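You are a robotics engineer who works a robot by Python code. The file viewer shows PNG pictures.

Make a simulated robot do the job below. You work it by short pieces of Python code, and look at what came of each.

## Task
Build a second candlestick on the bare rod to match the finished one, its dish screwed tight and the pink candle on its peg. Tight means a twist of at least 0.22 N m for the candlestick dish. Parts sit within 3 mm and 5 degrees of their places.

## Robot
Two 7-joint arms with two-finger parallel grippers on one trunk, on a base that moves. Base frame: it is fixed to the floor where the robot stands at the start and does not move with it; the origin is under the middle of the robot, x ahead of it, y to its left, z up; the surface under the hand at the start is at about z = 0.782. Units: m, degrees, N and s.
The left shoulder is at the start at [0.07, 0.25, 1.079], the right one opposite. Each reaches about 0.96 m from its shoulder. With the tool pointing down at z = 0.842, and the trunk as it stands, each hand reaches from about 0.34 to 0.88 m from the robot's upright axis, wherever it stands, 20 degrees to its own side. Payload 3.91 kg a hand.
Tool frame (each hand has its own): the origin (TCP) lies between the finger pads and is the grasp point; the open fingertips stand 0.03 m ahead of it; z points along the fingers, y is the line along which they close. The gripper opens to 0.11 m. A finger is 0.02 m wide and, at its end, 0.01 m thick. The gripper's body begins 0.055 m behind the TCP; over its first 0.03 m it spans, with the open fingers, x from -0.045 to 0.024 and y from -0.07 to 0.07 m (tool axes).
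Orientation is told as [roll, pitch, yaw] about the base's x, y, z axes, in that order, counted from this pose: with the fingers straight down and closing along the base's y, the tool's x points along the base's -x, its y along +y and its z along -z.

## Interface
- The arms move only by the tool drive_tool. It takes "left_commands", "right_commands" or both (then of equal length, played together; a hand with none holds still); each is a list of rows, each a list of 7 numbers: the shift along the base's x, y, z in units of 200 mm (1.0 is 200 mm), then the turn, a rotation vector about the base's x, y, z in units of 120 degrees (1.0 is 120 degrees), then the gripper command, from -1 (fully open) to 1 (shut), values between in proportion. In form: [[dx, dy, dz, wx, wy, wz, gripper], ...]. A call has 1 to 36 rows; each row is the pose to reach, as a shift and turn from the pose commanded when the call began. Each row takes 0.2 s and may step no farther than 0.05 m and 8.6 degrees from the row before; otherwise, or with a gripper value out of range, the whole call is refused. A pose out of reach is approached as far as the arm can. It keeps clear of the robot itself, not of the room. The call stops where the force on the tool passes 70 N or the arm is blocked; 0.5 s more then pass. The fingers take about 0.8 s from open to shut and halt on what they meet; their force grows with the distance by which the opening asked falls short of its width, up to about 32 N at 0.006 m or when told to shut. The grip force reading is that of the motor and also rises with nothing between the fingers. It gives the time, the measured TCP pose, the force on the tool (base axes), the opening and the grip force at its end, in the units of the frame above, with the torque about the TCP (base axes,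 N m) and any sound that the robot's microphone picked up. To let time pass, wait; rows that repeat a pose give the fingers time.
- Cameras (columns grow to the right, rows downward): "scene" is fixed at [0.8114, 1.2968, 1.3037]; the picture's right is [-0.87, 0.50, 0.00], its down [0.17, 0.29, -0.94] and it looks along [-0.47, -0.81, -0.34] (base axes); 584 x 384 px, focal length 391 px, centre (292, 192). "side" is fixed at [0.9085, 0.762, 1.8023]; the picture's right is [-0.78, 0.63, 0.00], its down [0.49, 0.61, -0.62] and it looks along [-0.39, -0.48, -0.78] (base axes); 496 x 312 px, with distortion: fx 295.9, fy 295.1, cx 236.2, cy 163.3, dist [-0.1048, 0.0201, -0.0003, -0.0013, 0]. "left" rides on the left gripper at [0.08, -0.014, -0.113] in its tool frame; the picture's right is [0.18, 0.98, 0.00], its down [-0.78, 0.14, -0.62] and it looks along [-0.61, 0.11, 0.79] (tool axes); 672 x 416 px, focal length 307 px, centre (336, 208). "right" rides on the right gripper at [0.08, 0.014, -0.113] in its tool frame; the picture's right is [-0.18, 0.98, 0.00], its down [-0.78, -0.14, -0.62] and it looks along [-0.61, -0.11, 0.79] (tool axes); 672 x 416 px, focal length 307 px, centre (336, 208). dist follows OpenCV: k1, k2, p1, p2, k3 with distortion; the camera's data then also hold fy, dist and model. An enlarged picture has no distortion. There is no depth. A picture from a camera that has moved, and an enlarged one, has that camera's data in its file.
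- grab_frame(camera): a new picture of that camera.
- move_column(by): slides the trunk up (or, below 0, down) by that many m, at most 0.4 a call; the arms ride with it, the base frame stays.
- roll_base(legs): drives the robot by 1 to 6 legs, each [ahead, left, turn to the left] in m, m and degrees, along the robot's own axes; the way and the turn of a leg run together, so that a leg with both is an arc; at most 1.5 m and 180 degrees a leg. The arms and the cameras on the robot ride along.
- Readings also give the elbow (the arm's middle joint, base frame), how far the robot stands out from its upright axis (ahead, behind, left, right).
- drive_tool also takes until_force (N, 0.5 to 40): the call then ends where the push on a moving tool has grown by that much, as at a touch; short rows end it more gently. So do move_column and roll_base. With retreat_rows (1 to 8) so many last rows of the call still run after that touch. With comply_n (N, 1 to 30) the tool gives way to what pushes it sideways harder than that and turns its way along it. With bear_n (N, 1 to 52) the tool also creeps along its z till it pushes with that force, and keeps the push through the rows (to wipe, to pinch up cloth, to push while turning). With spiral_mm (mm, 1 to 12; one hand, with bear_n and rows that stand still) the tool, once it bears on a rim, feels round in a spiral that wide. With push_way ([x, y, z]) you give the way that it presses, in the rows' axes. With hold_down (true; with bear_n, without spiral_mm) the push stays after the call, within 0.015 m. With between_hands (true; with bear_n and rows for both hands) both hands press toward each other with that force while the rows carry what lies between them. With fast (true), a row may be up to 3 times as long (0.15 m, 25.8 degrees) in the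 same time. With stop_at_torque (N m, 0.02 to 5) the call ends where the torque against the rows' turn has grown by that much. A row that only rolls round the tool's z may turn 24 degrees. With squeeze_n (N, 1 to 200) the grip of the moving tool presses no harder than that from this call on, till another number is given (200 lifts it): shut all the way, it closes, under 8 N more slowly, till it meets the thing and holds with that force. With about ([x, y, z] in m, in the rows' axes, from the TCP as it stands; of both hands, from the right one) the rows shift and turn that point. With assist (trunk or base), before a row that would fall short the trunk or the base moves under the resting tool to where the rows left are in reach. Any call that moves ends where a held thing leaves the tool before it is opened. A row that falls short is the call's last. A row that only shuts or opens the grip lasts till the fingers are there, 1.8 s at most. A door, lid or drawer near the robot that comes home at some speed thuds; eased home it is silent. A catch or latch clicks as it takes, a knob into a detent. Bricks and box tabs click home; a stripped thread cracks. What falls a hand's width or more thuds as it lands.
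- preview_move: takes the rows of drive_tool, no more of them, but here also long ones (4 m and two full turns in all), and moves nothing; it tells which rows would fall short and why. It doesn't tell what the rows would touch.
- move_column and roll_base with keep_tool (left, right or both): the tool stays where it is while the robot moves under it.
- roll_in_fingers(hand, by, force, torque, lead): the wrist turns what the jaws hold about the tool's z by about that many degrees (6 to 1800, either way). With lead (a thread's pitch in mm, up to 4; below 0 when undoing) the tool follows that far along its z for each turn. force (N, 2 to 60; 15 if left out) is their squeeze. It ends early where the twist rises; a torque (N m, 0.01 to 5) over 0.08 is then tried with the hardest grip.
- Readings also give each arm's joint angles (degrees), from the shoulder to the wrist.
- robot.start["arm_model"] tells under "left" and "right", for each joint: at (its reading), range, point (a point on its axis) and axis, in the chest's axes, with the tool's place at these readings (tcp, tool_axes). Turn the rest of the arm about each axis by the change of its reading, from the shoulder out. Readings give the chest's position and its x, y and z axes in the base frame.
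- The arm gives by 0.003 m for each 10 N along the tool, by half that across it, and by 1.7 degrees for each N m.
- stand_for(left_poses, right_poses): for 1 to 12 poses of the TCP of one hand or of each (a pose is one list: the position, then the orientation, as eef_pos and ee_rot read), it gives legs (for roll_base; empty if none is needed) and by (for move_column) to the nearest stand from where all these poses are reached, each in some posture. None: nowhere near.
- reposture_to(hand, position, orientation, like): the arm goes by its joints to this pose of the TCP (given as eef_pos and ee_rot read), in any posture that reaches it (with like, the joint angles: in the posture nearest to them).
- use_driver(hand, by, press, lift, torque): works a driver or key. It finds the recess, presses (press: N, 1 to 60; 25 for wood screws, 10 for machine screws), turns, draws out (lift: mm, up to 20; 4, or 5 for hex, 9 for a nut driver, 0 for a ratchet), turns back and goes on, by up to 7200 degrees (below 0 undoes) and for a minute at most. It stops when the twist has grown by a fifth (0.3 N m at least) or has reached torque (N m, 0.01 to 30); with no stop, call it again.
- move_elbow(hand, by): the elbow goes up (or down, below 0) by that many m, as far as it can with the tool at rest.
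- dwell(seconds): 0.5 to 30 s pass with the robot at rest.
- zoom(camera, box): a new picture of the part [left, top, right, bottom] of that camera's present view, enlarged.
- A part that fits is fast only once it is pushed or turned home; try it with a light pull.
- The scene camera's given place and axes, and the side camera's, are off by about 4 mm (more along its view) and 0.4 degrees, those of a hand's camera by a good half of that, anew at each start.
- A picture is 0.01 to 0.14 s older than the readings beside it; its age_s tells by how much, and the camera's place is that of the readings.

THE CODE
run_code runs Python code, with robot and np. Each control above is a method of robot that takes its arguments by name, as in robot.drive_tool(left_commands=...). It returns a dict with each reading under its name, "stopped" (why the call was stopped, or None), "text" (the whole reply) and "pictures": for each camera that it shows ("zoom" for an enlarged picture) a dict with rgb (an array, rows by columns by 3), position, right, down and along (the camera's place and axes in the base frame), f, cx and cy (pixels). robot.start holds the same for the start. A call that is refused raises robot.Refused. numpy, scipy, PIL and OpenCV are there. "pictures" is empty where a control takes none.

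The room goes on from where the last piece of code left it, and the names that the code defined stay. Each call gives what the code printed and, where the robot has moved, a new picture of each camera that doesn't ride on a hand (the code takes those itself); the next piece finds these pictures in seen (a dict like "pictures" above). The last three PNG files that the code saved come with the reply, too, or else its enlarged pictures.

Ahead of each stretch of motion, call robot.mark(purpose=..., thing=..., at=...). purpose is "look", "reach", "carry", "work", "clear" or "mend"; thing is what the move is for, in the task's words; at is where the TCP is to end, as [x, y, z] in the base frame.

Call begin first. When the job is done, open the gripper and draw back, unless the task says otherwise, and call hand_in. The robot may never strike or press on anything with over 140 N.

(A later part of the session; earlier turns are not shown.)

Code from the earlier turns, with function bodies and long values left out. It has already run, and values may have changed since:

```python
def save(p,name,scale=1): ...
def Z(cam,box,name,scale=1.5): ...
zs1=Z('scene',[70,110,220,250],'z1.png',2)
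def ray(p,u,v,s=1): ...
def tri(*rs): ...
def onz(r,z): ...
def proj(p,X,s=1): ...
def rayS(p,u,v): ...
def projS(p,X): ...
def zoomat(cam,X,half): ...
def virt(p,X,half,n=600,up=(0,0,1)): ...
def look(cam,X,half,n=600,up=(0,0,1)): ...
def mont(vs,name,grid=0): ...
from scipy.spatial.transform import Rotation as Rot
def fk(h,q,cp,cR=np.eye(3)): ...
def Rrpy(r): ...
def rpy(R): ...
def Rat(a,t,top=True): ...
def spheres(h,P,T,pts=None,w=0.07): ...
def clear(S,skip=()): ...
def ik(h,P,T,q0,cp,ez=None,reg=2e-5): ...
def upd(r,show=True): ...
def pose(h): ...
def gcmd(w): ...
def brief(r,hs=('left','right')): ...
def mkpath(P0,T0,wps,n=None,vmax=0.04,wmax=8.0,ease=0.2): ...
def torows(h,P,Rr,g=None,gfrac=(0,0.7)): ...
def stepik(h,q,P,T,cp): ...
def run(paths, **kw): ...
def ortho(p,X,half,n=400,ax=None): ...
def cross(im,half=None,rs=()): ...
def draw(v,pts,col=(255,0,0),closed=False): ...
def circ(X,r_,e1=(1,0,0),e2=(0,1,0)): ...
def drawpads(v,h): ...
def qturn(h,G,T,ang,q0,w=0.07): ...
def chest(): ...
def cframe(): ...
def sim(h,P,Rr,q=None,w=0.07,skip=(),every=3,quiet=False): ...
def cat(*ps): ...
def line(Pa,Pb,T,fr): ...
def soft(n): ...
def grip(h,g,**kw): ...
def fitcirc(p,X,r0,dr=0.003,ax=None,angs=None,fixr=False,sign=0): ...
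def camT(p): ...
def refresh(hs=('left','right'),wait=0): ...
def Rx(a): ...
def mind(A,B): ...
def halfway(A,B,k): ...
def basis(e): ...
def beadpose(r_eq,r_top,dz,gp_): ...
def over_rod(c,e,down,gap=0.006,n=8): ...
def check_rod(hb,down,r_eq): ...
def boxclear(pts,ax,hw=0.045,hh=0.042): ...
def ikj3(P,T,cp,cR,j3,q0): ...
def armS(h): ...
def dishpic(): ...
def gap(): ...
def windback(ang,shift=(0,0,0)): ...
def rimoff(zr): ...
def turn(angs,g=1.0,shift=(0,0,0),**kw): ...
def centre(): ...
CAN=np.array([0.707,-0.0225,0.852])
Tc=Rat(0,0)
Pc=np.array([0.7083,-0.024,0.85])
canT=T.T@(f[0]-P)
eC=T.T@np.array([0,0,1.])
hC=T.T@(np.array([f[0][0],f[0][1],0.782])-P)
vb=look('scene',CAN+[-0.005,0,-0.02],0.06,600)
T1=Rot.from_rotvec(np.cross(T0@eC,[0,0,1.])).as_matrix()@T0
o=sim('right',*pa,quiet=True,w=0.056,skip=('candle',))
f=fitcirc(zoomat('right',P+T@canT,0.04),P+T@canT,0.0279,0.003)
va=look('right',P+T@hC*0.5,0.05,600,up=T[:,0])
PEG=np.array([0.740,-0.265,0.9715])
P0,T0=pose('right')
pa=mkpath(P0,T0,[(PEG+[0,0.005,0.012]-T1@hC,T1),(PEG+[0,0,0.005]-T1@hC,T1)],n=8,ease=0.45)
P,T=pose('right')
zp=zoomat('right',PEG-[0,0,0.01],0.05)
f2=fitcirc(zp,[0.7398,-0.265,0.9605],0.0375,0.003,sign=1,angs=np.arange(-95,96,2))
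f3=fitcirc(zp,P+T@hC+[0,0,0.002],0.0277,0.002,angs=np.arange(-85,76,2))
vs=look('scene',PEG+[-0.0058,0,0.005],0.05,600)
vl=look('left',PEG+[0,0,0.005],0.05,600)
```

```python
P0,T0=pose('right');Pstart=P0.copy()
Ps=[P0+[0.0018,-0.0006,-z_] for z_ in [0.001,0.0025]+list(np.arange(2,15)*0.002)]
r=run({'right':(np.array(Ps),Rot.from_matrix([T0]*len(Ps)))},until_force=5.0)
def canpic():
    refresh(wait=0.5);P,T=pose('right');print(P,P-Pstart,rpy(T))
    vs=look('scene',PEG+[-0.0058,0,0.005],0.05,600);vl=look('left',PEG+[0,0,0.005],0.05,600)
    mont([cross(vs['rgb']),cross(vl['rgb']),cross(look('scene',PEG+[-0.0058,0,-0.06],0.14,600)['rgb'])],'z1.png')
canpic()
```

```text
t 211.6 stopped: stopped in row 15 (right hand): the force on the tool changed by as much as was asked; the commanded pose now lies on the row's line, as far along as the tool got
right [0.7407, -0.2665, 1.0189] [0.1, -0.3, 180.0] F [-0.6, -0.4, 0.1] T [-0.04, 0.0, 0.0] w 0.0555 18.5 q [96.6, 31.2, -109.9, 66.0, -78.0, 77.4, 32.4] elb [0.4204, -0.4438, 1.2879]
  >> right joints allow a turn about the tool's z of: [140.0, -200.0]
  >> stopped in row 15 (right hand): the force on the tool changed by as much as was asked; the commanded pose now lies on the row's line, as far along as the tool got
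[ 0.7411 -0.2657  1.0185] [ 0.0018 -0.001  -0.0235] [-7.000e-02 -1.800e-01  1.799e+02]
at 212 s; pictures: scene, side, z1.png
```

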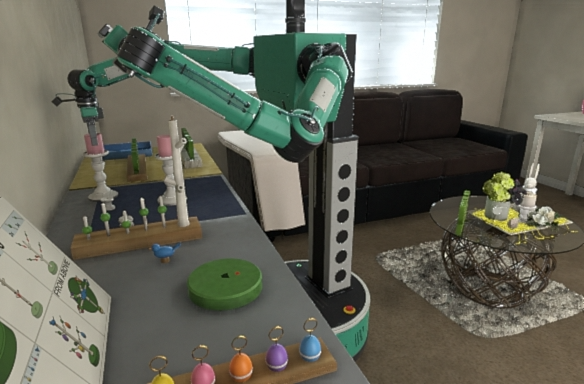

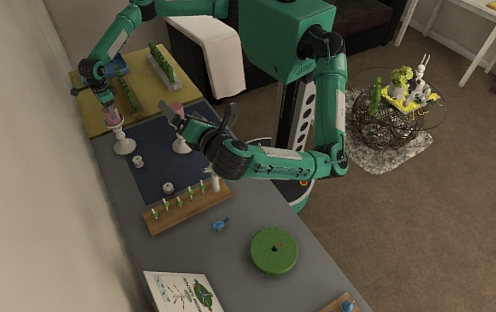

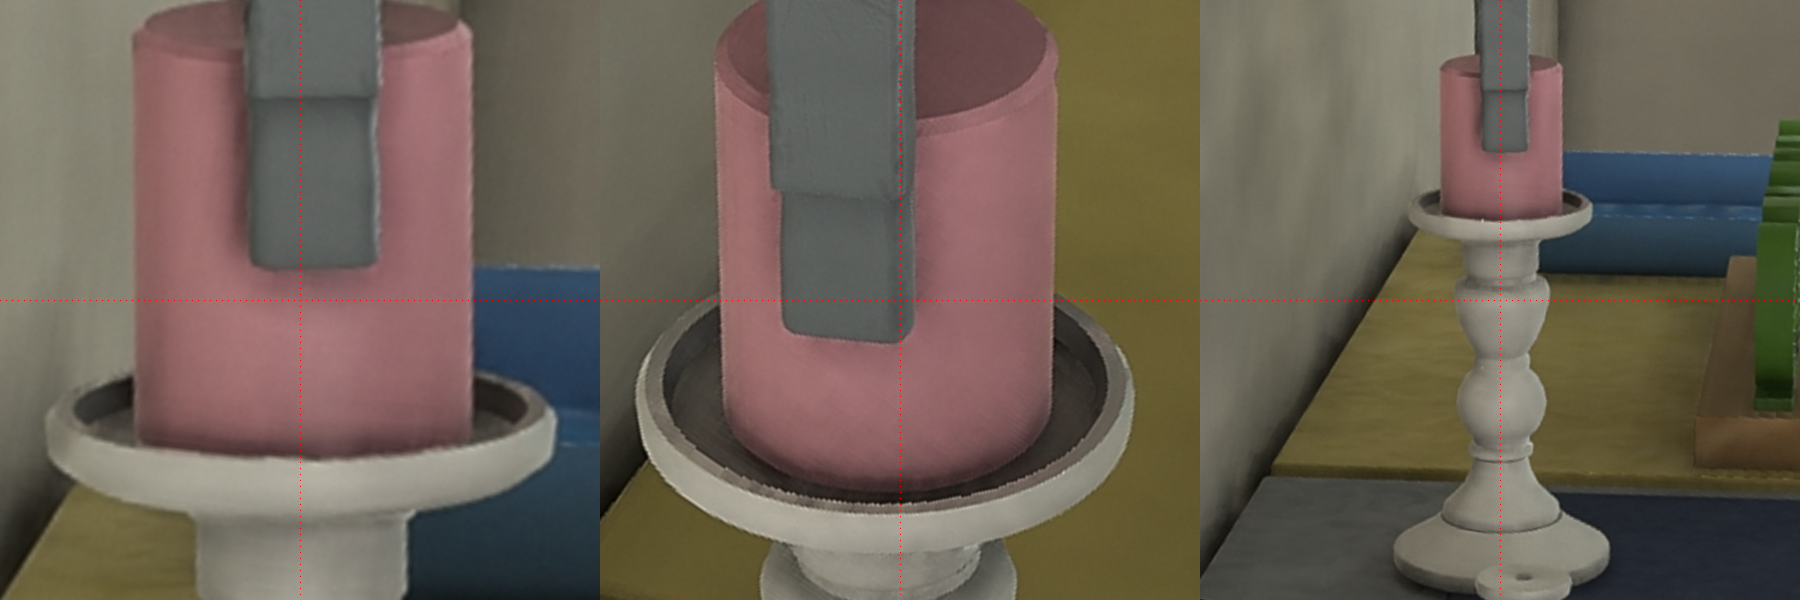

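```python
a=look('scene',[0.7342,-0.265,0.985],0.055,660);b=look('scene',[0.518,-0.095,0.985],0.055,660)
mont([a,b],'z1.png',30)
```

```text
at 212 s; pictures: z1.png
```

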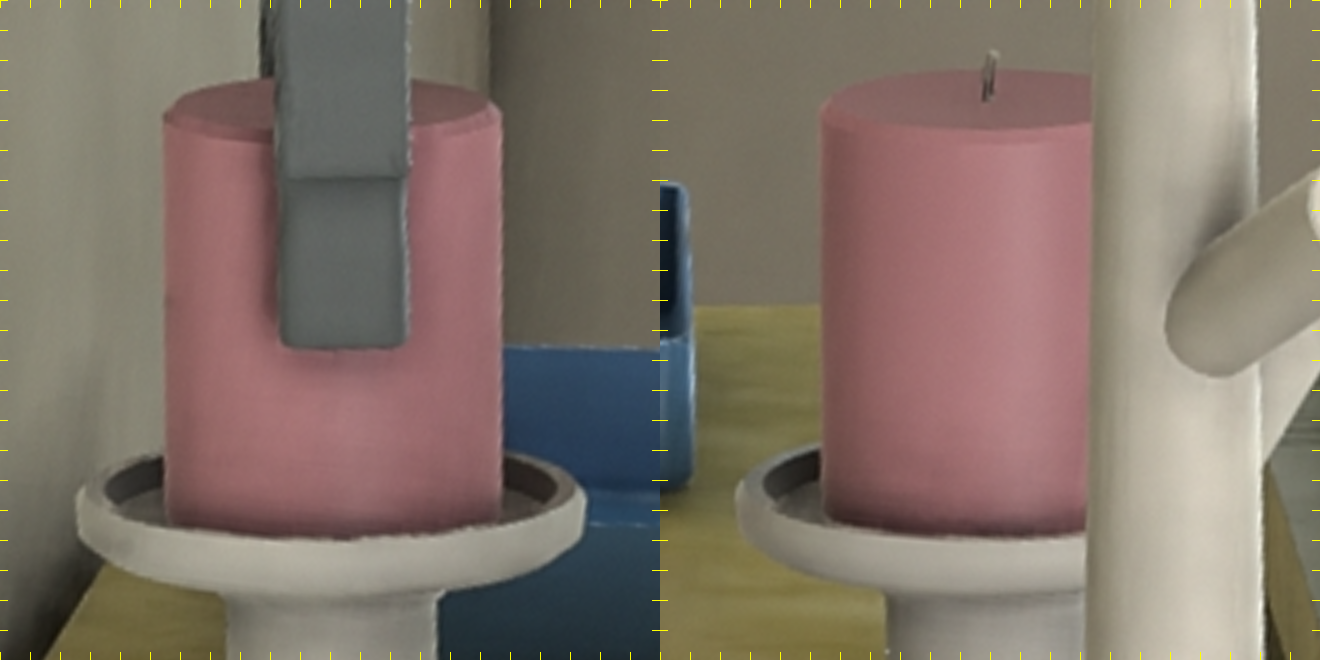

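```python
P0,T0=pose('right');Pe=P0+[-0.05,-0.02,0.14]
robot.mark(purpose='clear',thing='pink candle',at=Pe.tolist())
pa=cat(line(P0,P0,T0,[0,0,0]),mkpath(P0,T0,[(P0+[0,0,0.07],T0),(Pe,T0)],vmax=0.024,ease=0.35))
r=run({'right':(*pa,-1.0,(0,2.0/len(pa[0])))})
refresh(wait=1.0)
mont([look('scene',[0.734,-0.265,0.905],0.14,640),look('scene',[0.518,-0.095,0.905],0.14,640)],'z1.png')
a=Z('scene',[70,110,220,250],'z2.png',1)
mont([zs1['rgb'],a['rgb']],'z2.png')
mont([look('side',[0.739,-0.265,0.905],0.13,600),look('left',[0.64,-0.19,0.9],0.22,600)],'z3.png')
```

```text
t 214.6 stopped: None
right [0.6897, -0.2855, 1.158] [-0.1, -0.1, 179.9] F [0.4, -0.1, -0.2] T [0.03, -0.01, 0.03] w 0.1101 0.0 q [108.6, 39.4, -106.2, 78.1, -75.2, 88.9, 36.4] elb [0.3739, -0.4898, 1.3524]
  >> right joints allow a turn about the tool's z of: [140.0, -210.0]
at 215 s; pictures: scene, side, z1.png, z2.png, z3.png
```

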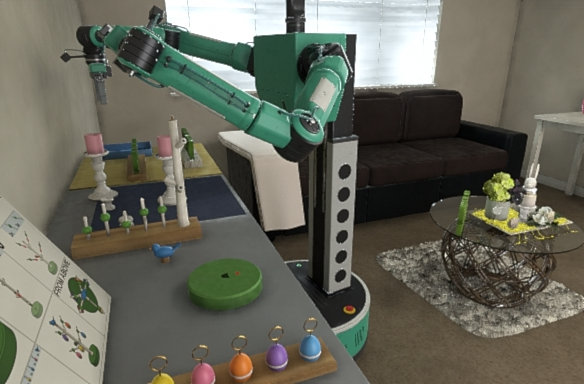

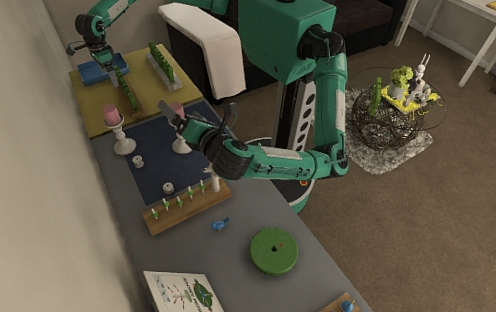

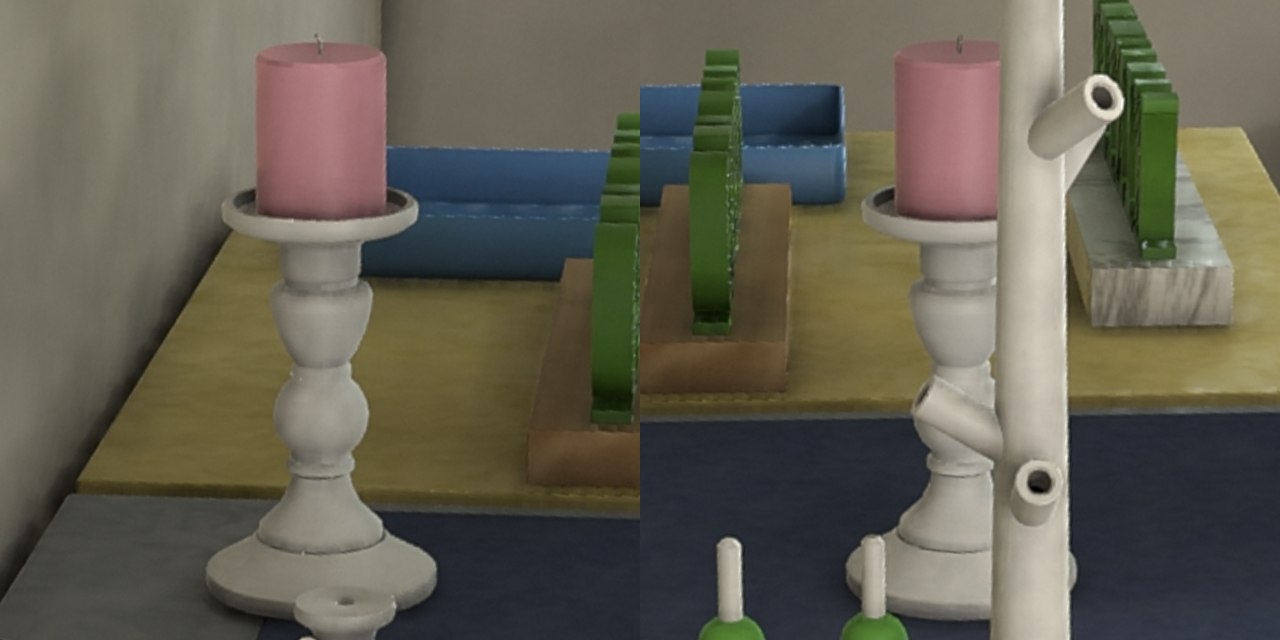

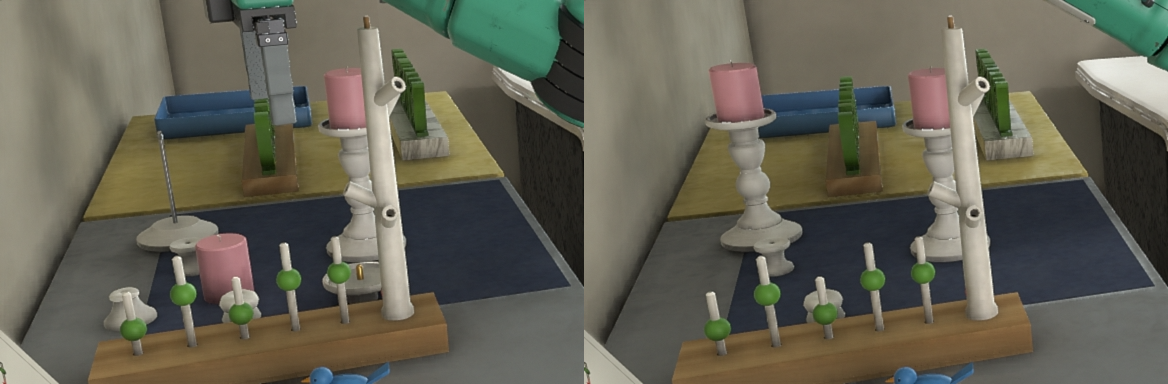

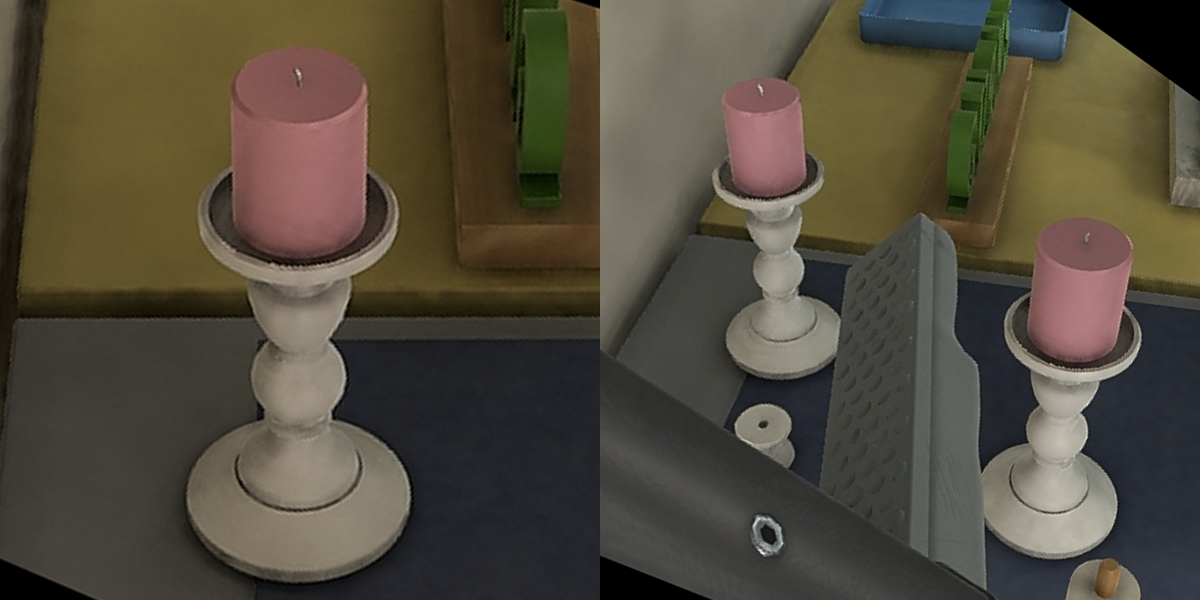

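Request:
hand_in()

```text
Handed in.
```

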